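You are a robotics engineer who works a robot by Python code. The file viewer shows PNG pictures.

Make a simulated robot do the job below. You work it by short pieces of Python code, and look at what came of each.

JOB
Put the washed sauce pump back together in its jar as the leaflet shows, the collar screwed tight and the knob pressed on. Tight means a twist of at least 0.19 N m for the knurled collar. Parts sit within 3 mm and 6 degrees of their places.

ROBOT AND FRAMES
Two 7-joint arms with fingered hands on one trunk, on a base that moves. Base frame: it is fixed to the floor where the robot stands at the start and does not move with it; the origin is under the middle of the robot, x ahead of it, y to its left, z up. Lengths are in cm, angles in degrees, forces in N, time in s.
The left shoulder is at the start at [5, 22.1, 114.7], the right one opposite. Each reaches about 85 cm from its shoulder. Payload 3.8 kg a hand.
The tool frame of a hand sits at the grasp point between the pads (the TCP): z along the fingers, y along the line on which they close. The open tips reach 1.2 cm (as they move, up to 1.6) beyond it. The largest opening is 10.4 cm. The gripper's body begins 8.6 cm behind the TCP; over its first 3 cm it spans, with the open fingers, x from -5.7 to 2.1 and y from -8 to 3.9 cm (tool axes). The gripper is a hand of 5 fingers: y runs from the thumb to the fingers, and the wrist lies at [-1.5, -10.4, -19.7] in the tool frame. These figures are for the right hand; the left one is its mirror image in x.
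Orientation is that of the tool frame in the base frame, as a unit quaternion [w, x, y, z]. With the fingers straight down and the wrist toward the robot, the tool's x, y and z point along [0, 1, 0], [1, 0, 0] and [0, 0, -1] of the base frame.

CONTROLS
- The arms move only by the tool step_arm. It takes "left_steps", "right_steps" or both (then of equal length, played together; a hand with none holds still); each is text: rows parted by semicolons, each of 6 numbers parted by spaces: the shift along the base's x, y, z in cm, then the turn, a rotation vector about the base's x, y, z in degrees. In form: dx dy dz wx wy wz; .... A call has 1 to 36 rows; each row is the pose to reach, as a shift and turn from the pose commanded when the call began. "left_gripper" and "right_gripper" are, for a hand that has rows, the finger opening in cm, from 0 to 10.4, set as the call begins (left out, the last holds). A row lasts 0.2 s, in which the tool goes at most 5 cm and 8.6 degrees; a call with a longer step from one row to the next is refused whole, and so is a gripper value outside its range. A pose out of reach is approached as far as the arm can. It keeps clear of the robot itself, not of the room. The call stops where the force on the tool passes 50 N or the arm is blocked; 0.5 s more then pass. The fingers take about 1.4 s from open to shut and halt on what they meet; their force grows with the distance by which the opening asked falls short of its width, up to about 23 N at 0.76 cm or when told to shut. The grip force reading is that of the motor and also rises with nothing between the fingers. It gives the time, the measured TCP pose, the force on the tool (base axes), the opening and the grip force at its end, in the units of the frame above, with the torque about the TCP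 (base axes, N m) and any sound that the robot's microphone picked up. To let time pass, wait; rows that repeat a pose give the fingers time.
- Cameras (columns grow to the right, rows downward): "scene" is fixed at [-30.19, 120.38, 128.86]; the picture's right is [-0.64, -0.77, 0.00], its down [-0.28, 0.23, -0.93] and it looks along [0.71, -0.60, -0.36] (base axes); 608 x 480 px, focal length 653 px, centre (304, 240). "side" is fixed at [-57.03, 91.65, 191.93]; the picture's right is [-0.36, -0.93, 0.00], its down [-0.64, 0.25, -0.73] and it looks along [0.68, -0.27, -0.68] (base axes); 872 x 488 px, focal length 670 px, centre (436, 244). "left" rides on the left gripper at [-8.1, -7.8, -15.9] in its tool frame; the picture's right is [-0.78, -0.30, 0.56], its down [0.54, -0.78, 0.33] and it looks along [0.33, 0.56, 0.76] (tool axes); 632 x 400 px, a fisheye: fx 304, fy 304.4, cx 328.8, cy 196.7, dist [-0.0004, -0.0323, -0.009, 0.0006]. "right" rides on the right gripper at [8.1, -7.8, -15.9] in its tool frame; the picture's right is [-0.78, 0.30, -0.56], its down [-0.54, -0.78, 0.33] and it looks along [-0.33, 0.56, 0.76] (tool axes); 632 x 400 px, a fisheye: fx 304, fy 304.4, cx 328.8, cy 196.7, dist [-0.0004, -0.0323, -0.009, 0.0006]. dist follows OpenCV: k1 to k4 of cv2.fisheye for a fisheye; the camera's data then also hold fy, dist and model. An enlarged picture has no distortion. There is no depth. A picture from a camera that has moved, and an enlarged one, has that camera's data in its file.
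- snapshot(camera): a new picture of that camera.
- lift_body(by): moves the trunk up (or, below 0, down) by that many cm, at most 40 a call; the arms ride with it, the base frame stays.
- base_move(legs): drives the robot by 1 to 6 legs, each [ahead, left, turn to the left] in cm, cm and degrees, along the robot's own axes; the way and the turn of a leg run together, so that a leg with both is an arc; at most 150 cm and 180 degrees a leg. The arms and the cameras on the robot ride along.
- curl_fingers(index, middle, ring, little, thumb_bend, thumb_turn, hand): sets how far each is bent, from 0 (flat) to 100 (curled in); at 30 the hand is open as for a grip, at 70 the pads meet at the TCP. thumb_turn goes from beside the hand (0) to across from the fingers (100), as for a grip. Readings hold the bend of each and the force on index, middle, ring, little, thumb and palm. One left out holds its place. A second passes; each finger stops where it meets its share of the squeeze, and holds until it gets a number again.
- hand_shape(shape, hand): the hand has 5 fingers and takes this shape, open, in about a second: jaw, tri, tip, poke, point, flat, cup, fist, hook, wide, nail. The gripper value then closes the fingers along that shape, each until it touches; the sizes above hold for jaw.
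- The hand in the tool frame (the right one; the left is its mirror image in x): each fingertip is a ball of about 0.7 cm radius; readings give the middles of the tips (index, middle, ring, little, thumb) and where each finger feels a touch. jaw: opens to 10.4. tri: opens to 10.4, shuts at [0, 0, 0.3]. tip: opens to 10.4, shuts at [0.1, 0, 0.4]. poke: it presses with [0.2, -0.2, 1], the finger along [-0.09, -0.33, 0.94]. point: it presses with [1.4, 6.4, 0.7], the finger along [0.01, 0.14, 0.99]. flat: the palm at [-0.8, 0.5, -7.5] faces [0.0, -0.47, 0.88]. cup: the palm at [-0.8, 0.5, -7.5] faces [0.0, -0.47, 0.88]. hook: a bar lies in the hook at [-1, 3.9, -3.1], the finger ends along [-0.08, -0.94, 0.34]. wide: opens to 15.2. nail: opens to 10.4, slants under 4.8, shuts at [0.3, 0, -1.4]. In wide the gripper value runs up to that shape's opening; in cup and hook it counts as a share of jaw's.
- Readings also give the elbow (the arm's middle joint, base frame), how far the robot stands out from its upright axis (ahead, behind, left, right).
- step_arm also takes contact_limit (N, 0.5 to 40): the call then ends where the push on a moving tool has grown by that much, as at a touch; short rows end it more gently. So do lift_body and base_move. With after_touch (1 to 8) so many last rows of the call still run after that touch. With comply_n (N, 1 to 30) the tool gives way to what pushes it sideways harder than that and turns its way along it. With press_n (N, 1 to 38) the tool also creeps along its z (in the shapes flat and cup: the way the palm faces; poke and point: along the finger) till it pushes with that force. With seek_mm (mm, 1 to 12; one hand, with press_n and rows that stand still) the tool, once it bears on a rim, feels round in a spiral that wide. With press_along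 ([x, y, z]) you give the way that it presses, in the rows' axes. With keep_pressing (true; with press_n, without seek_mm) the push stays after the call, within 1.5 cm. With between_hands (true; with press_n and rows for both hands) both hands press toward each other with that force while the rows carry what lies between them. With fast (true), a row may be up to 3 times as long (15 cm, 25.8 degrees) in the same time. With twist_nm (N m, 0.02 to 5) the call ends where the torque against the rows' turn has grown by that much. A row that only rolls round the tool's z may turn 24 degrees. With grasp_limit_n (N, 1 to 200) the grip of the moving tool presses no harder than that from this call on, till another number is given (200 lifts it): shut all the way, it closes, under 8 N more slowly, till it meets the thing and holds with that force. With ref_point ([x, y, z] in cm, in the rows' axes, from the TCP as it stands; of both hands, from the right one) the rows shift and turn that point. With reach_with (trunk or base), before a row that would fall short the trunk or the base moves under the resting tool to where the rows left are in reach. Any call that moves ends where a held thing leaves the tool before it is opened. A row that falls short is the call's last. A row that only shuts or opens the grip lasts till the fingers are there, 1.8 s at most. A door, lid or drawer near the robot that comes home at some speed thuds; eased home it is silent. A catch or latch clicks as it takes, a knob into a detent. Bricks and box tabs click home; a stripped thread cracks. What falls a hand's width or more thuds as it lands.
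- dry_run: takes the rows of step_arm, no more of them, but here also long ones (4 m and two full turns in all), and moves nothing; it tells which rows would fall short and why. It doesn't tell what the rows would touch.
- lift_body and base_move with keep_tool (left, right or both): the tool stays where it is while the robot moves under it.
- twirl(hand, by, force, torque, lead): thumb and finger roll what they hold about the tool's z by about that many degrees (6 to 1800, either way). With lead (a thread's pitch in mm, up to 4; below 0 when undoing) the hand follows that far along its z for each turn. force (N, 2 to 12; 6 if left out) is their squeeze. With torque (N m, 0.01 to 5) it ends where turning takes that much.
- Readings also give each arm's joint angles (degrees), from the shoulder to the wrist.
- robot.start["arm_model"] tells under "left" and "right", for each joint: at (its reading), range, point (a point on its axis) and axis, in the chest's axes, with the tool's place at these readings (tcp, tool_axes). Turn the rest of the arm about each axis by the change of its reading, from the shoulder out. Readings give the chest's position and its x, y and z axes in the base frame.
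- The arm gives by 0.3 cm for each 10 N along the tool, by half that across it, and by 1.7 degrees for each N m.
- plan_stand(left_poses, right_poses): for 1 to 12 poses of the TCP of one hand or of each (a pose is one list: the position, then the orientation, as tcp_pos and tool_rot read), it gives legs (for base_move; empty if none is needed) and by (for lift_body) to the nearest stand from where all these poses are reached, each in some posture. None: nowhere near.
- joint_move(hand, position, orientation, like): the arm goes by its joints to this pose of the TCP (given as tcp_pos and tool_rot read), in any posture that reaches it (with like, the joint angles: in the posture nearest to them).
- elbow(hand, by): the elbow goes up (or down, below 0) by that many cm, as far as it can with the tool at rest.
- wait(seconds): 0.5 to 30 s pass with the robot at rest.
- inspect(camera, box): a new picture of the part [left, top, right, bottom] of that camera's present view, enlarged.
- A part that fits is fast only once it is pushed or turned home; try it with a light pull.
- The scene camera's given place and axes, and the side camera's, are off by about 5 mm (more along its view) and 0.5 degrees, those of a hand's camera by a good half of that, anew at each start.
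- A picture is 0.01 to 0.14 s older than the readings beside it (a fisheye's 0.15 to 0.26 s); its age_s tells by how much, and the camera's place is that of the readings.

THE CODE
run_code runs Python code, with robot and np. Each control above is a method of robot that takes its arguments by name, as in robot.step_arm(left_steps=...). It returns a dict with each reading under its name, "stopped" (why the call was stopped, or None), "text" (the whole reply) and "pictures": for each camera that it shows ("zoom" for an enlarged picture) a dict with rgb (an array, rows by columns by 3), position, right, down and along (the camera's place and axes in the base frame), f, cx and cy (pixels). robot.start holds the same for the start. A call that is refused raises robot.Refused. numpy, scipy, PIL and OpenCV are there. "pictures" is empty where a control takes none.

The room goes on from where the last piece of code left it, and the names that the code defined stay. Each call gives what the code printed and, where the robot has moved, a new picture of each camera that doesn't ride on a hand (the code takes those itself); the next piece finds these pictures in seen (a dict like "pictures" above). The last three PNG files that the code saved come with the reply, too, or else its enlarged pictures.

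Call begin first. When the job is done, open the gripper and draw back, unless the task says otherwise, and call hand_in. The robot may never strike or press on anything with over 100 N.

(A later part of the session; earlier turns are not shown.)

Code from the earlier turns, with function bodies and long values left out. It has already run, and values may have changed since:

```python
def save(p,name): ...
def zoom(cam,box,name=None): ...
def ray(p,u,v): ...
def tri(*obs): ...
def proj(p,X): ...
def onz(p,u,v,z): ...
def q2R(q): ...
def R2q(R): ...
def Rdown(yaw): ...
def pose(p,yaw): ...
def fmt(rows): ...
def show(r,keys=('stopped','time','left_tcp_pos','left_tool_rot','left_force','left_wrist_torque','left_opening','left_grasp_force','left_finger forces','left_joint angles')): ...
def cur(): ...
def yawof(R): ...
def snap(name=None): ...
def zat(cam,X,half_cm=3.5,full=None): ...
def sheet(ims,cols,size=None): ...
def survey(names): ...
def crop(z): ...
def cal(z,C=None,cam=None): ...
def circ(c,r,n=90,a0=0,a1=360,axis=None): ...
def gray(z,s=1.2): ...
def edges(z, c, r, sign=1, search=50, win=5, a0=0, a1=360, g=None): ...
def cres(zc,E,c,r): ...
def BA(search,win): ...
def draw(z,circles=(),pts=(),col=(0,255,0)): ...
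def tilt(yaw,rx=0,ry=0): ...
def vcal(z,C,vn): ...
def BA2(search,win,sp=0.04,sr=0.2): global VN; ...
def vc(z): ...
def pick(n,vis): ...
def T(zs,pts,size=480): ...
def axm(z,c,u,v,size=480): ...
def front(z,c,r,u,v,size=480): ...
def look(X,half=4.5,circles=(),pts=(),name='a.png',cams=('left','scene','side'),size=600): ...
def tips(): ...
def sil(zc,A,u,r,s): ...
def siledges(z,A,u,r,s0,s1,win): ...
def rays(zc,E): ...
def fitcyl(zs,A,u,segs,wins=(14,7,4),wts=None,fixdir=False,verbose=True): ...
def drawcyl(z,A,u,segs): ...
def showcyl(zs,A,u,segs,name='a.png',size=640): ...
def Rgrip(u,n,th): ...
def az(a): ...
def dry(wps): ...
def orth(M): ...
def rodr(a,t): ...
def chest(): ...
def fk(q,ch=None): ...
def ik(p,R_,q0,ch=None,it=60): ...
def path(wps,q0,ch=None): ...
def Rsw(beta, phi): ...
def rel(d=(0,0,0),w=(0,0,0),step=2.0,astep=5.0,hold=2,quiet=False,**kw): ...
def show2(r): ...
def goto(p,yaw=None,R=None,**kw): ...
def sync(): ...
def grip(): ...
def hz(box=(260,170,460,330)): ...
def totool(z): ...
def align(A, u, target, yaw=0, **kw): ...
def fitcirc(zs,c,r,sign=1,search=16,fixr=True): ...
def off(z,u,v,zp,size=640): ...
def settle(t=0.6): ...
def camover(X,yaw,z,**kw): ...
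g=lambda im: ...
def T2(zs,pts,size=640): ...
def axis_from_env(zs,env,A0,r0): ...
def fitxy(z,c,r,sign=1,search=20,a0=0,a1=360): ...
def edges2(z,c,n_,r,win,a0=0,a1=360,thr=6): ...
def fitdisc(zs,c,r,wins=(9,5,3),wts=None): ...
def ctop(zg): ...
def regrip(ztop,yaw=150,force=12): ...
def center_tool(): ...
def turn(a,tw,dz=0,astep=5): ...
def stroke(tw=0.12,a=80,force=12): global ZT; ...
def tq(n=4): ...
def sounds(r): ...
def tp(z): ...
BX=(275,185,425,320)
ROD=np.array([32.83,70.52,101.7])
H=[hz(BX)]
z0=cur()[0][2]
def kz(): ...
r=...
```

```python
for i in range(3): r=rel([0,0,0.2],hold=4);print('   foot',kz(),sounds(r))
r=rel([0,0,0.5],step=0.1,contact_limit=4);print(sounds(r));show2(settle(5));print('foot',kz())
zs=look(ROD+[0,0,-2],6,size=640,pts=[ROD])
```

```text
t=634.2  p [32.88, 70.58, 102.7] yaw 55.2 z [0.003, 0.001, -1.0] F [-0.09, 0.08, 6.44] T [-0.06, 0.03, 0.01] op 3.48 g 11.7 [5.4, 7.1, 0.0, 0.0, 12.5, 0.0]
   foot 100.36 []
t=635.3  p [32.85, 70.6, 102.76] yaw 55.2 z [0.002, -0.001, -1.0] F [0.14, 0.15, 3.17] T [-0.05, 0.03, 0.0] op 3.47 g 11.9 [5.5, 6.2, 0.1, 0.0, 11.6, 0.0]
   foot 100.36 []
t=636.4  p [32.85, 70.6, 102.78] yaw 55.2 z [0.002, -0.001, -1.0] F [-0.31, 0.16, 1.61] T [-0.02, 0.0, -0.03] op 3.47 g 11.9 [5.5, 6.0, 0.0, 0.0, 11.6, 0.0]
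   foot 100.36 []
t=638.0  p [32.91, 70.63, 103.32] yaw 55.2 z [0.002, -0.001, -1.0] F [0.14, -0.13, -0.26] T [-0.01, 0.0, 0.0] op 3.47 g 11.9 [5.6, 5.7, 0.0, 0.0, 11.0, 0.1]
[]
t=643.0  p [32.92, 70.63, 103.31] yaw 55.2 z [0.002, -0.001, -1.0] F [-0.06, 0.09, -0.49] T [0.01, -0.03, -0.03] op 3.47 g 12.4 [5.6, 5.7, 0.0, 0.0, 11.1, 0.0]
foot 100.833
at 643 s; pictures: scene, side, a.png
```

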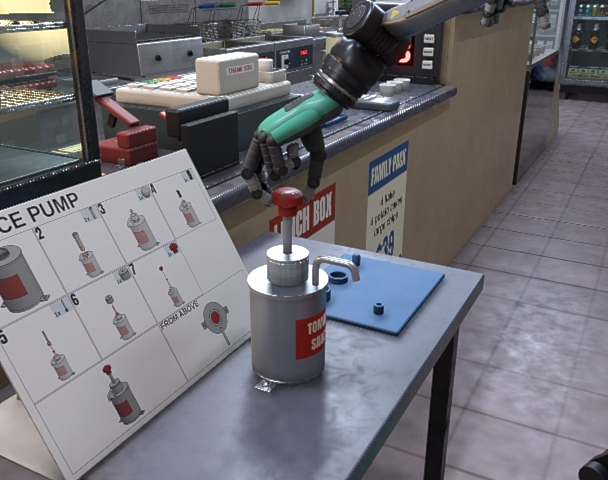

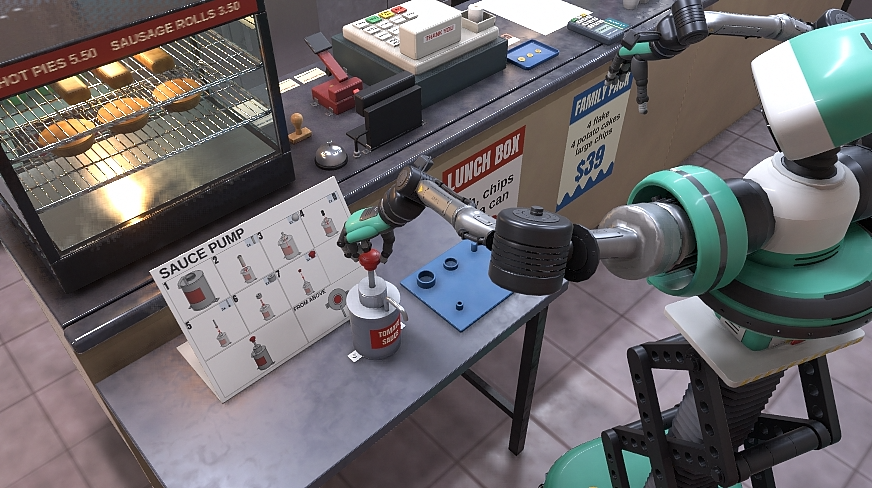

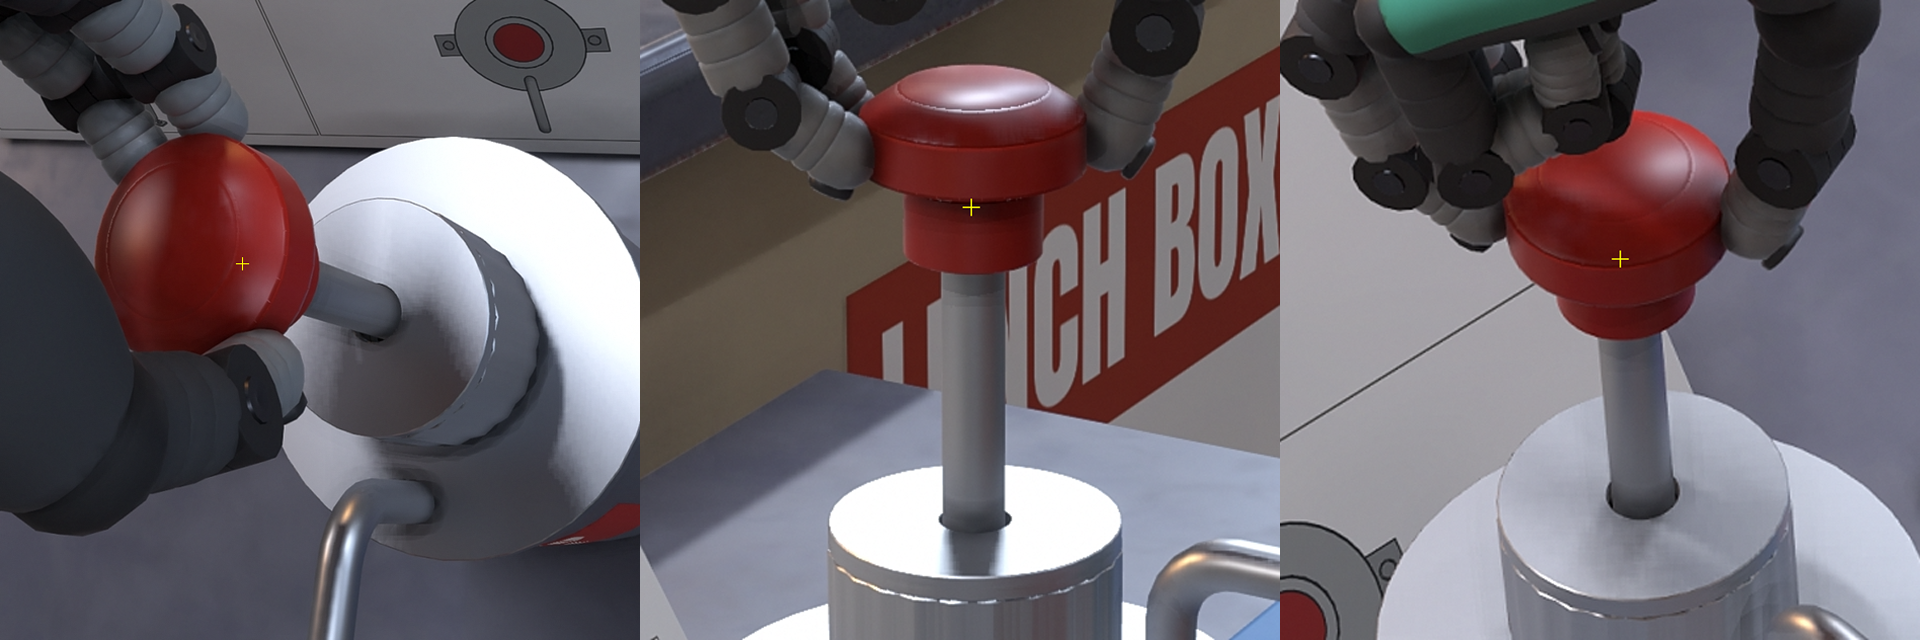

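```python
r=rel([0,0,1.45],step=0.15,contact_limit=3);print(sounds(r));show2(settle(6))
zs=look(ROD+[0,0,-1],6,size=640,pts=[ROD])
```

```text
t=645.6  p [33.02, 70.57, 104.59] yaw 55.2 z [0.001, -0.003, -1.0] F [-0.02, -0.46, -0.25] T [-0.01, 0.03, 0.01] op 3.47 g 11.5 [5.3, 5.8, 0.0, 0.1, 11.2, 0.0]
[]
t=651.6  p [33.03, 70.57, 104.59] yaw 55.2 z [0.001, -0.003, -1.0] F [-0.22, -0.1, -0.56] T [-0.01, -0.01, 0.0] op 3.5 g 11.7 [5.4, 6.7, 0.1, 0.0, 12.2, 0.1]
at 652 s; pictures: scene, side, a.png
```

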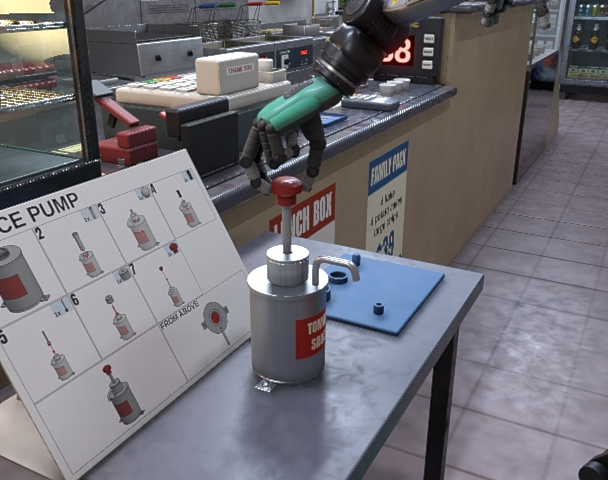

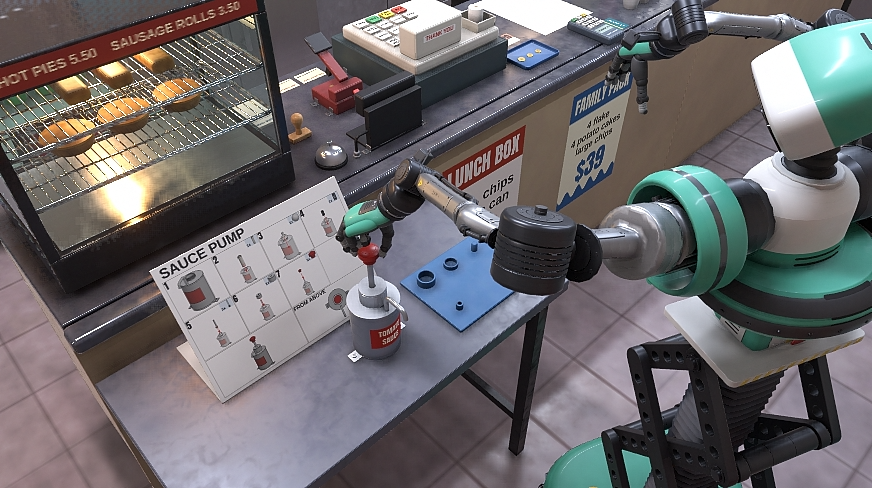

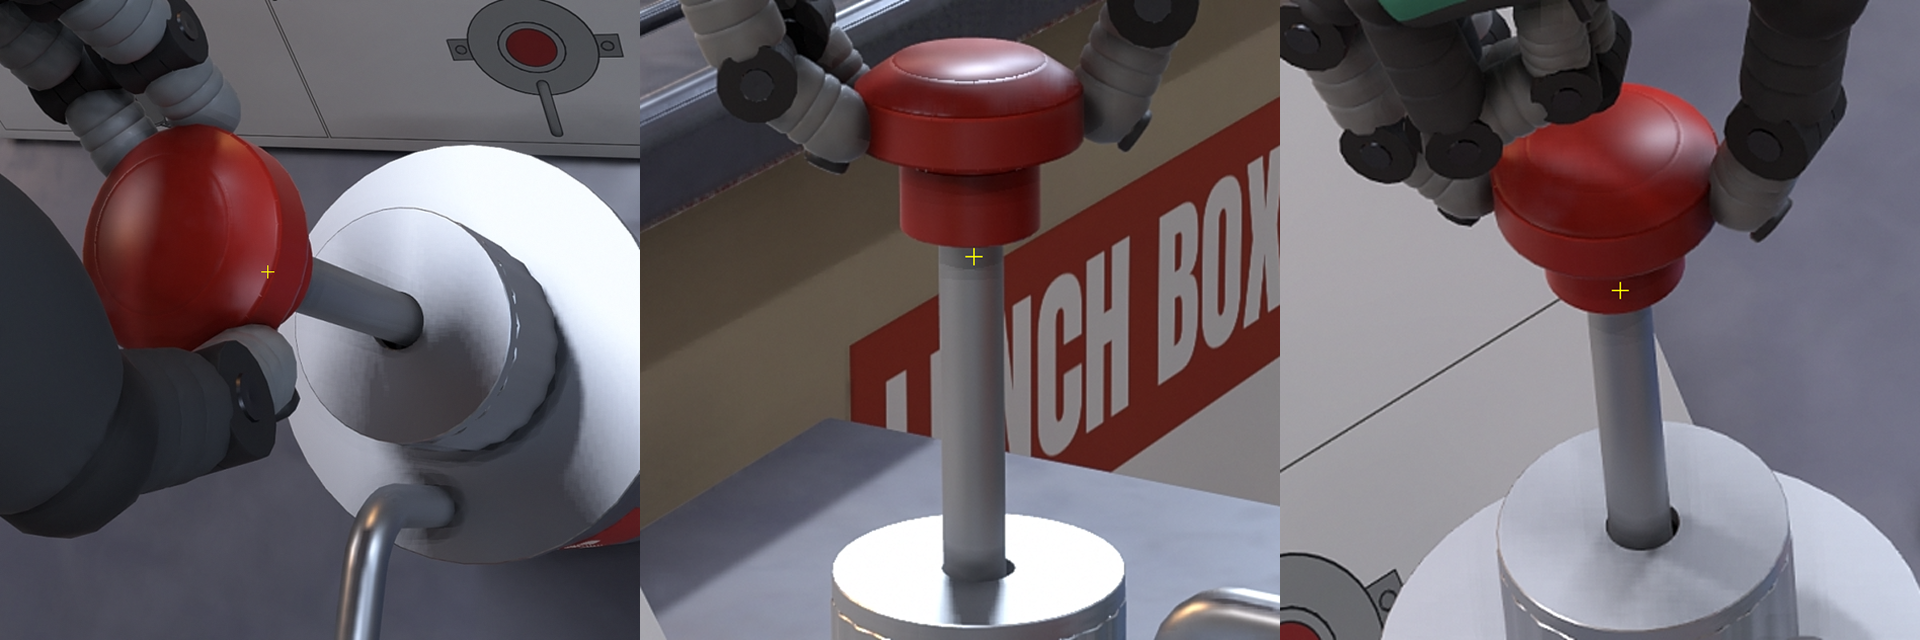

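```python
print(cur())
r=rel([-0.13,-0.02,-2.0],step=0.15,contact_limit=2.5)
print(r['text'] if isinstance(r,dict) else r)
print('kz',kz())
```

```text
(array([ 33.03,  70.57, 104.59]), Rotation.from_matrix(array([[-0.82110995,  0.57076854,  0.00131063],
                            [ 0.57076454,  0.82110995, -0.00250721],
                            [-0.00250721, -0.00131063, -0.999996  ]])))
t=655.0  p [32.87, 70.54, 102.86] yaw 55.2 z [0.002, -0.001, -1.0] F [0.06, 0.58, 0.35] T [-0.02, 0.0, 0.0] op 3.5 g 11.8 [5.5, 6.8, 0.0, 0.1, 12.1, 0.0]
time: 655.0
left_tcp_pos: [32.87, 70.54, 102.86]
left_tool_rot: [0.001, 0.299, 0.954, 0.0]
left_force: [-0.8, 0.3, -0.5]
left_mean force: [0.06, 0.58, 0.35]
left_wrist_torque: [-0.02, 0.0, 0.0]
left_opening: 3.5
left_grasp_force: 11.8
left_shape: tri
left_bend: [58.0, 57.0, 100.0, 100.0, 56.0, 100.0]
left_finger forces: [5.5, 6.8, 0.0, 0.1, 12.1, 0.0]
left_fingertips: [[-0.95, 2.27, 0.42], [1.01, 2.48, 0.41], [2.51, -0.53, -6.53], [3.71, -0.54, -7.05], [0.03, -2.53, 0.28]]
left_touch: [[-0.57, 1.9, 0.38], [0.78, 2.0, 0.42], -, -, [0.05, -1.97, 0.3]]
left_joint angles: [36.9, 116.6, -53.7, 110.6, 66.9, -50.6, 74.6]
left_elbow: [-4.76, 59.02, 134.27]
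right_tcp_pos: [40.05, 13.45, 122.09]
right_tool_rot: [0.0, 0.707, 0.707, -0.002]
right_force: [-0.6, -0.7, 0.6]
right_mean force: [0.43, 0.04, -0.02]
right_wrist_torque: [0.01, -0.04, 0.01]
right_opening: 10.37
right_grasp_force: 0.0
right_shape: jaw
right_bend: [30.0, 30.0, 30.0, 30.0, 30.0, 97.0]
right_finger forces: [0.0, 0.0, 0.1, 0.0, 0.0, 0.1]
right_fingertips: [[0.75, 5.8, 0.24], [-1.06, 5.94, 0.33], [-2.84, 5.88, -0.06], [-4.32, 5.73, -1.91], [0.03, -5.94, 0.18]]
right_joint angles: [111.1, 20.5, -77.7, 105.5, -105.7, 99.9, -98.4]
right_elbow: [26.59, -19.79, 133.57]
left joints allow a turn about the tool's z of: [150.0, -70.0]
trunk travel left (down, up): [-31.5, 14.1]
robot x, y, heading: [-2.77, 9.76, 0.1]
stands out: [50.5, 35.2, 66.7, 35.6]
chest position: [-4.21, 9.93, 124.46]
chest axes: [[0.9985, -0.0003, -0.0542], [0.0003, 1.0, 0.0], [0.0542, 0.0, 0.9985]]
kz 100.342
at 655 s; pictures: scene, side, 859_zoom.png
```

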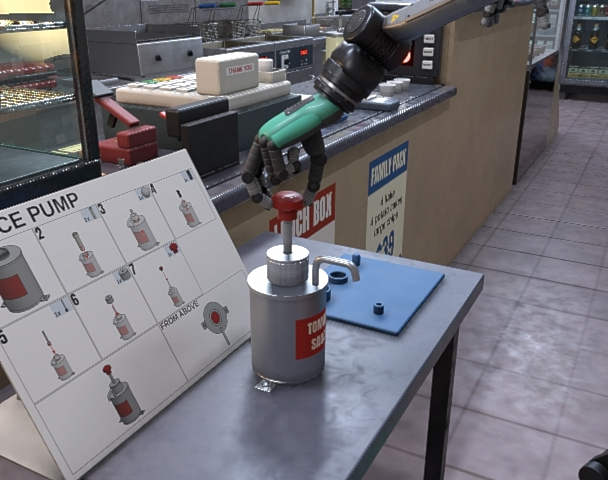

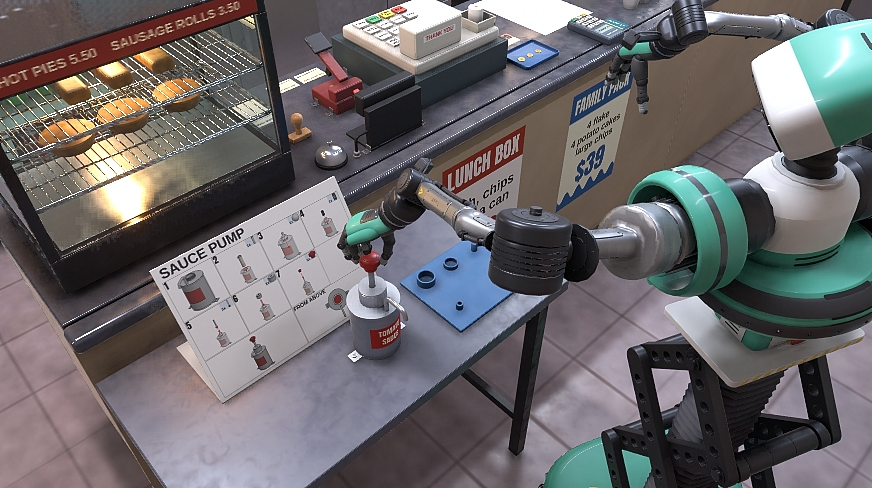

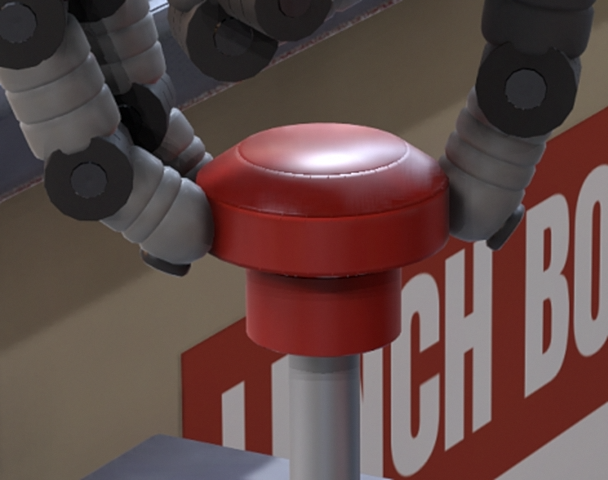

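```python
r=rel([0,0,-0.7],step=0.07,contact_limit=13)
print(r['stopped'], sounds(r))
print('kz',kz())
p,_=cur()
r=rel([0,0,102.85-p[2]],step=0.1)
print('kz',kz())
```

```text
t=657.6  p [32.96, 70.57, 102.67] yaw 55.2 z [0.006, 0.005, -1.0] F [0.13, -0.34, 10.42] T [0.02, -0.02, 0.0] op 3.58 g 12.2 [5.9, 7.3, 0.0, 0.1, 13.2, 0.0]
None []
kz 100.36
t=658.5  p [32.93, 70.6, 102.69] yaw 55.1 z [0.006, 0.005, -1.0] F [0.32, -0.07, 7.93] T [0.04, 0.01, 0.02] op 3.58 g 12.0 [5.9, 7.3, 0.1, 0.0, 13.1, 0.0]
kz 100.342
at 659 s; pictures: scene, side, 862_zoom.png, 864_zoom.png
```

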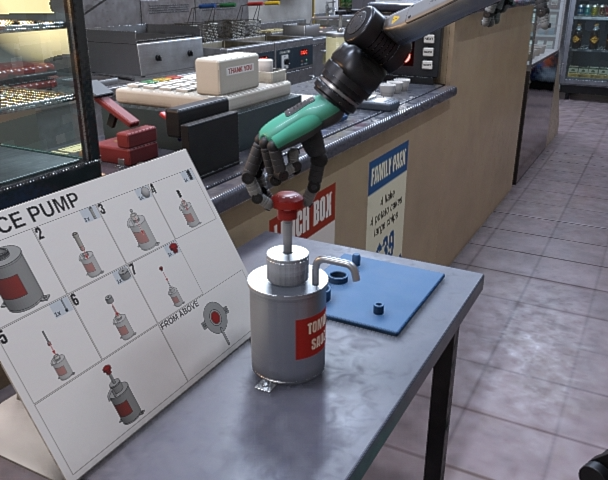

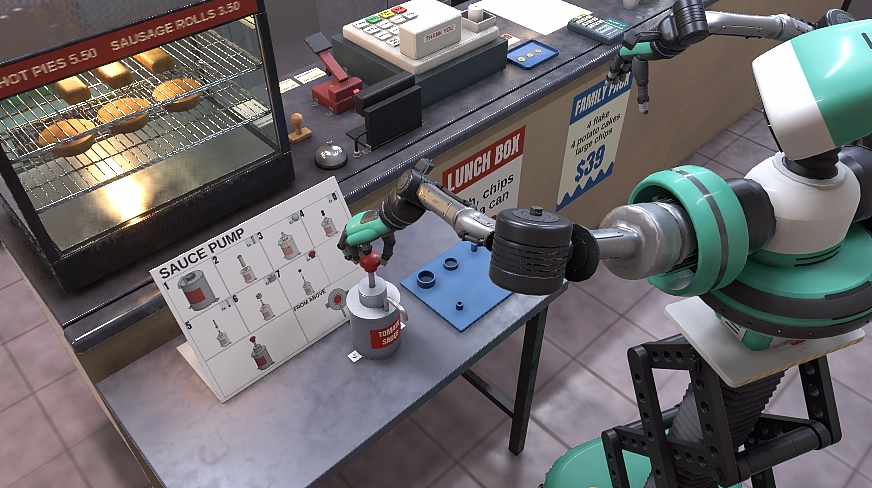

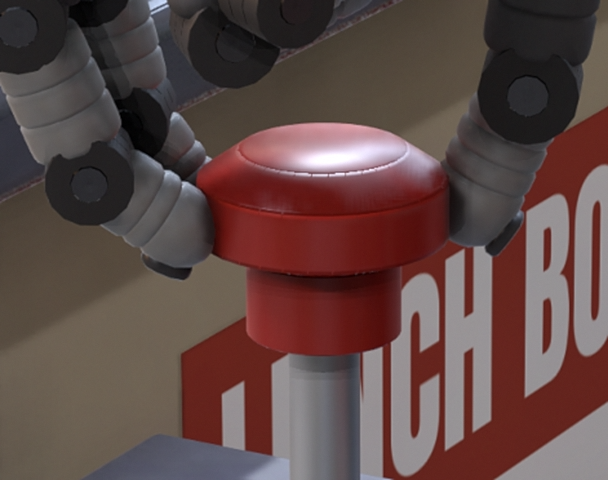

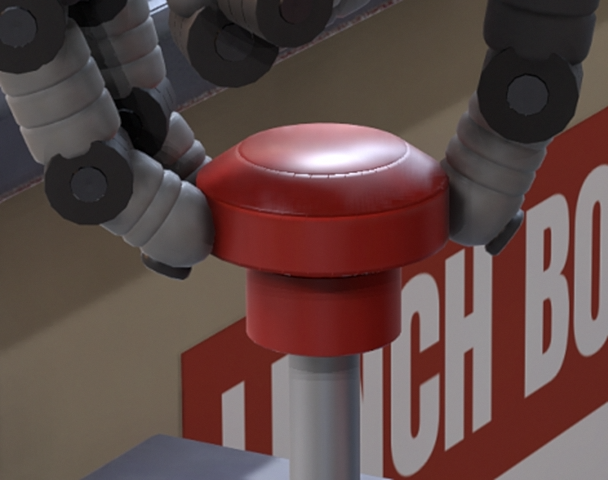

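```python
r=rel([-0.03,-0.02,0.42],step=0.1)
r=rel(left_gripper=6.5,hold=6)
print('kz',kz())
r=rel([0,0,8],step=1.0)
print(r['stopped'],sounds(r))
print('kz',kz())
```

```text
t=660.6  p [32.9, 70.48, 102.69] yaw 55.1 z [0.003, 0.003, -1.0] F [0.67, 0.32, 2.47] T [0.02, -0.02, 0.0] op 3.58 g 12.3 [5.9, 6.8, 0.1, 0.1, 12.2, 0.1]
t=663.2  p [32.75, 70.49, 102.6] yaw 55.3 z [0.001, 0.004, -1.0] F [0.11, 0.01, 0.71] T [-0.05, -0.02, 0.01] op 6.42 g 0.1 [0.0, 0.0, 0.0, 0.0, 0.0, 0.0]
kz 100.36
t=665.9  p [32.86, 70.39, 110.57] yaw 55.3 z [0.001, 0.004, -1.0] F [-0.53, -0.08, -0.05] T [0.0, -0.01, 0.01] op 6.42 g 0.1 [0.0, 0.0, 0.1, 0.0, 0.0, 0.0]
None []
kz 101.671
at 666 s; pictures: scene, side, 868_zoom.png, 870_zoom.png
```

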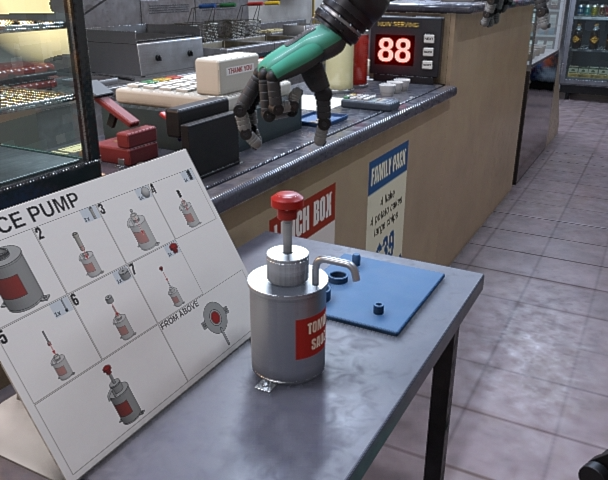

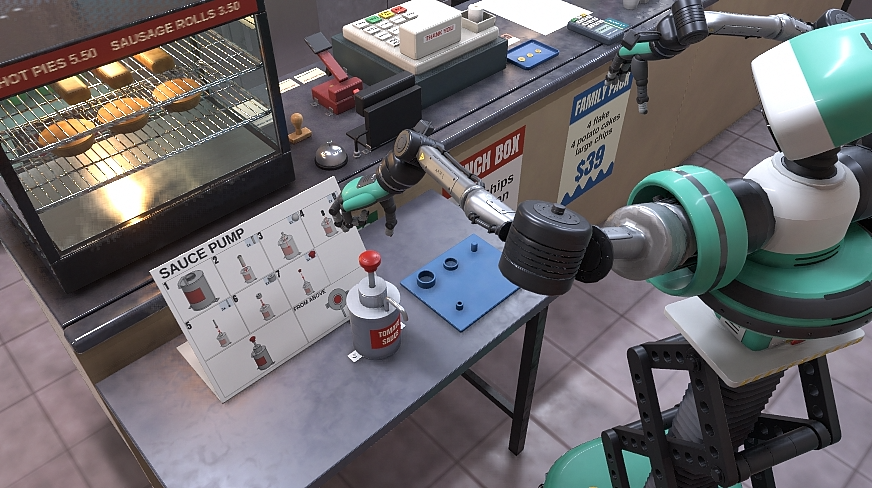

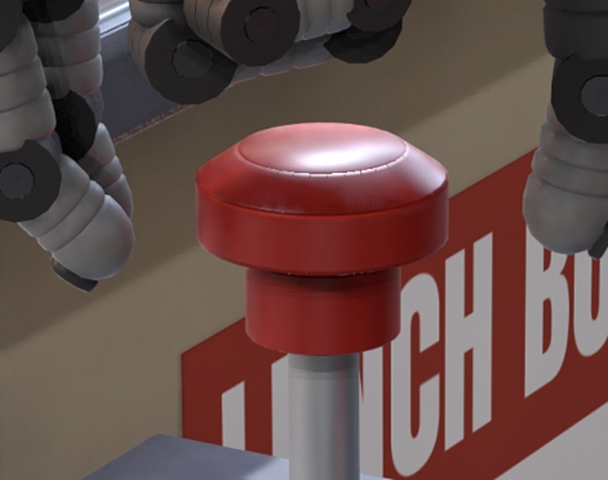

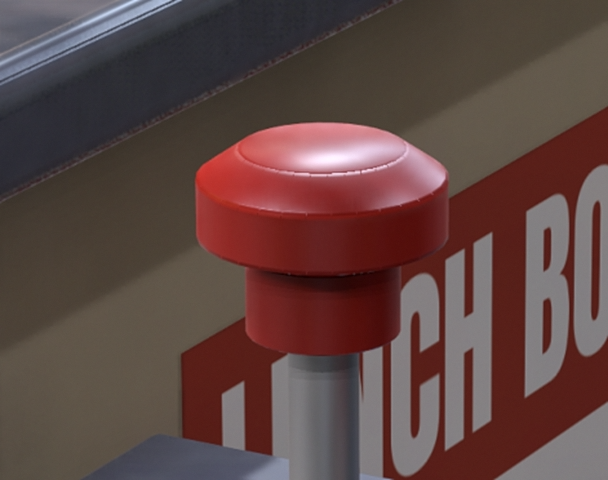

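```python
r=rel([0,0,4],step=1.5)
r=goto([28,50,116],45)
r=rel(left_gripper=10.4,hold=5)
from PIL import Image
z1=robot.inspect(camera='scene',box=[190,170,390,400])['pictures']['zoom']['rgb']
z2=robot.inspect(camera='scene',box=[0,210,260,440])['pictures']['zoom']['rgb']
z3=robot.inspect(camera='side',box=[300,230,460,375])['pictures']['zoom']['rgb']
Image.fromarray(z1).save('f1.png');Image.fromarray(z2).save('f2.png');Image.fromarray(z3).save('f3.png')
```

```text
t=667.0  p [32.77, 70.35, 114.51] yaw 55.3 z [0.001, 0.002, -1.0] F [0.05, -0.48, 0.3] T [0.01, 0.0, 0.0] op 6.42 g 0.1 [0.0, 0.1, 0.1, 0.0, 0.0, 0.0]
t=670.3  p [27.88, 50.09, 116.04] yaw 44.8 z [-0.007, -0.001, -1.0] F [-0.49, -0.48, 0.26] T [-0.01, 0.02, -0.01] op 6.42 g 0.1 [0.0, 0.0, 0.0, 0.0, 0.0, 0.1]
t=676.5  p [27.9, 50.11, 116.04] yaw 45.0 z [-0.008, -0.003, -1.0] F [-0.03, -0.05, 0.0] T [-0.01, 0.04, 0.02] op 9.61 g 0.0 [0.1, 0.1, 0.0, 0.0, 0.1, 0.0]
at 677 s; pictures: scene, side, f1.png, f2.png, f3.png
```

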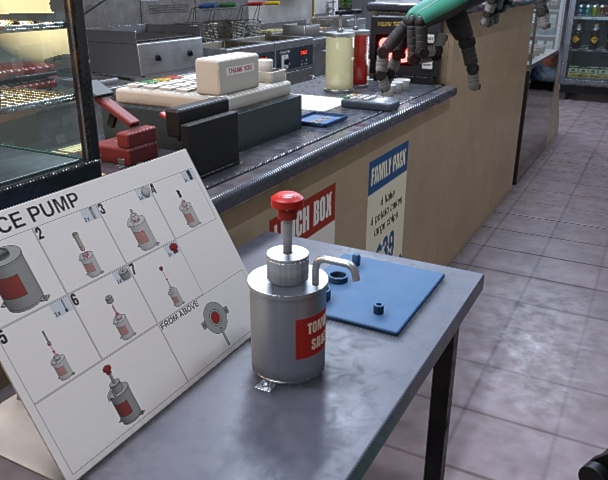

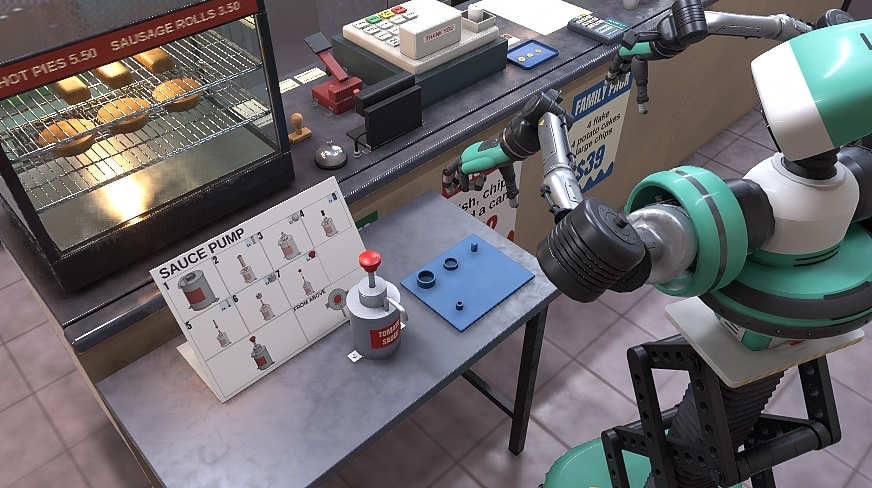

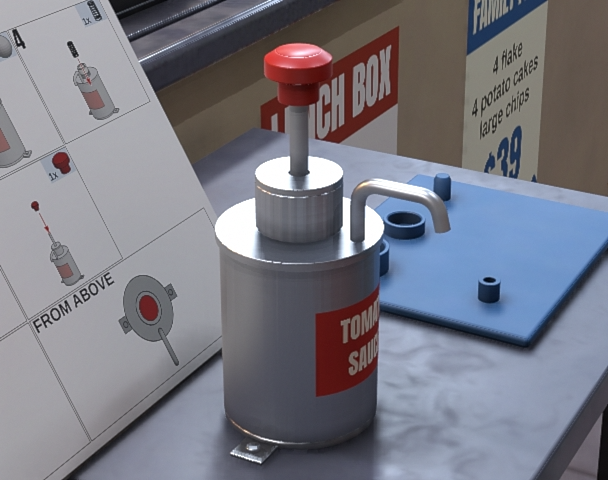

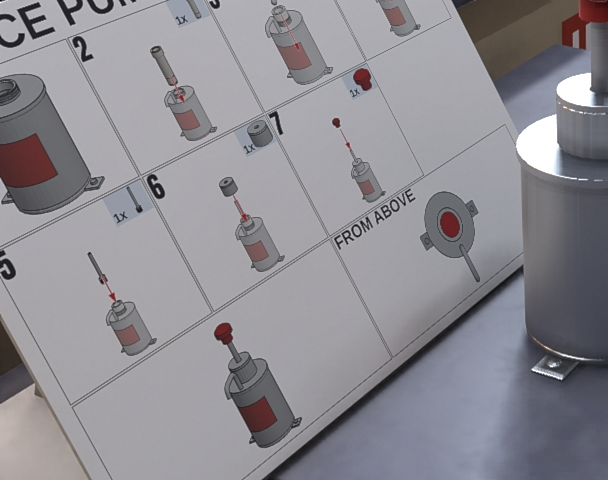

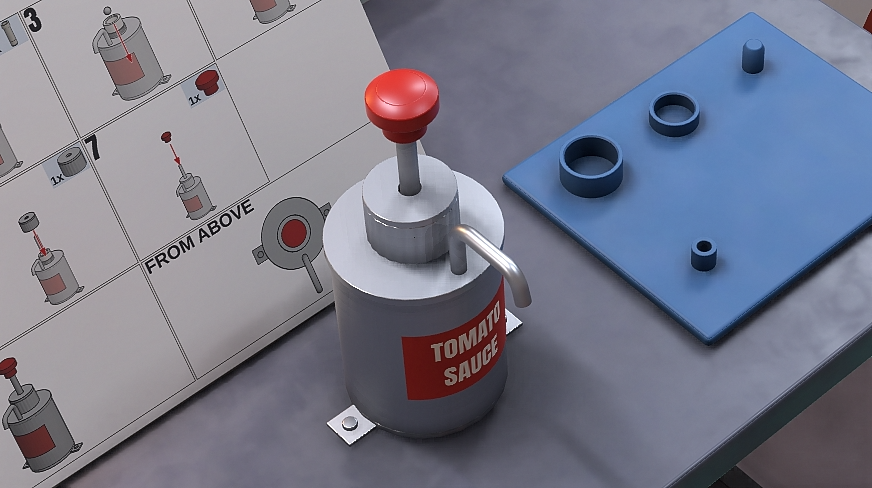

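Request:
hand_in()

```text
Handed in.
```

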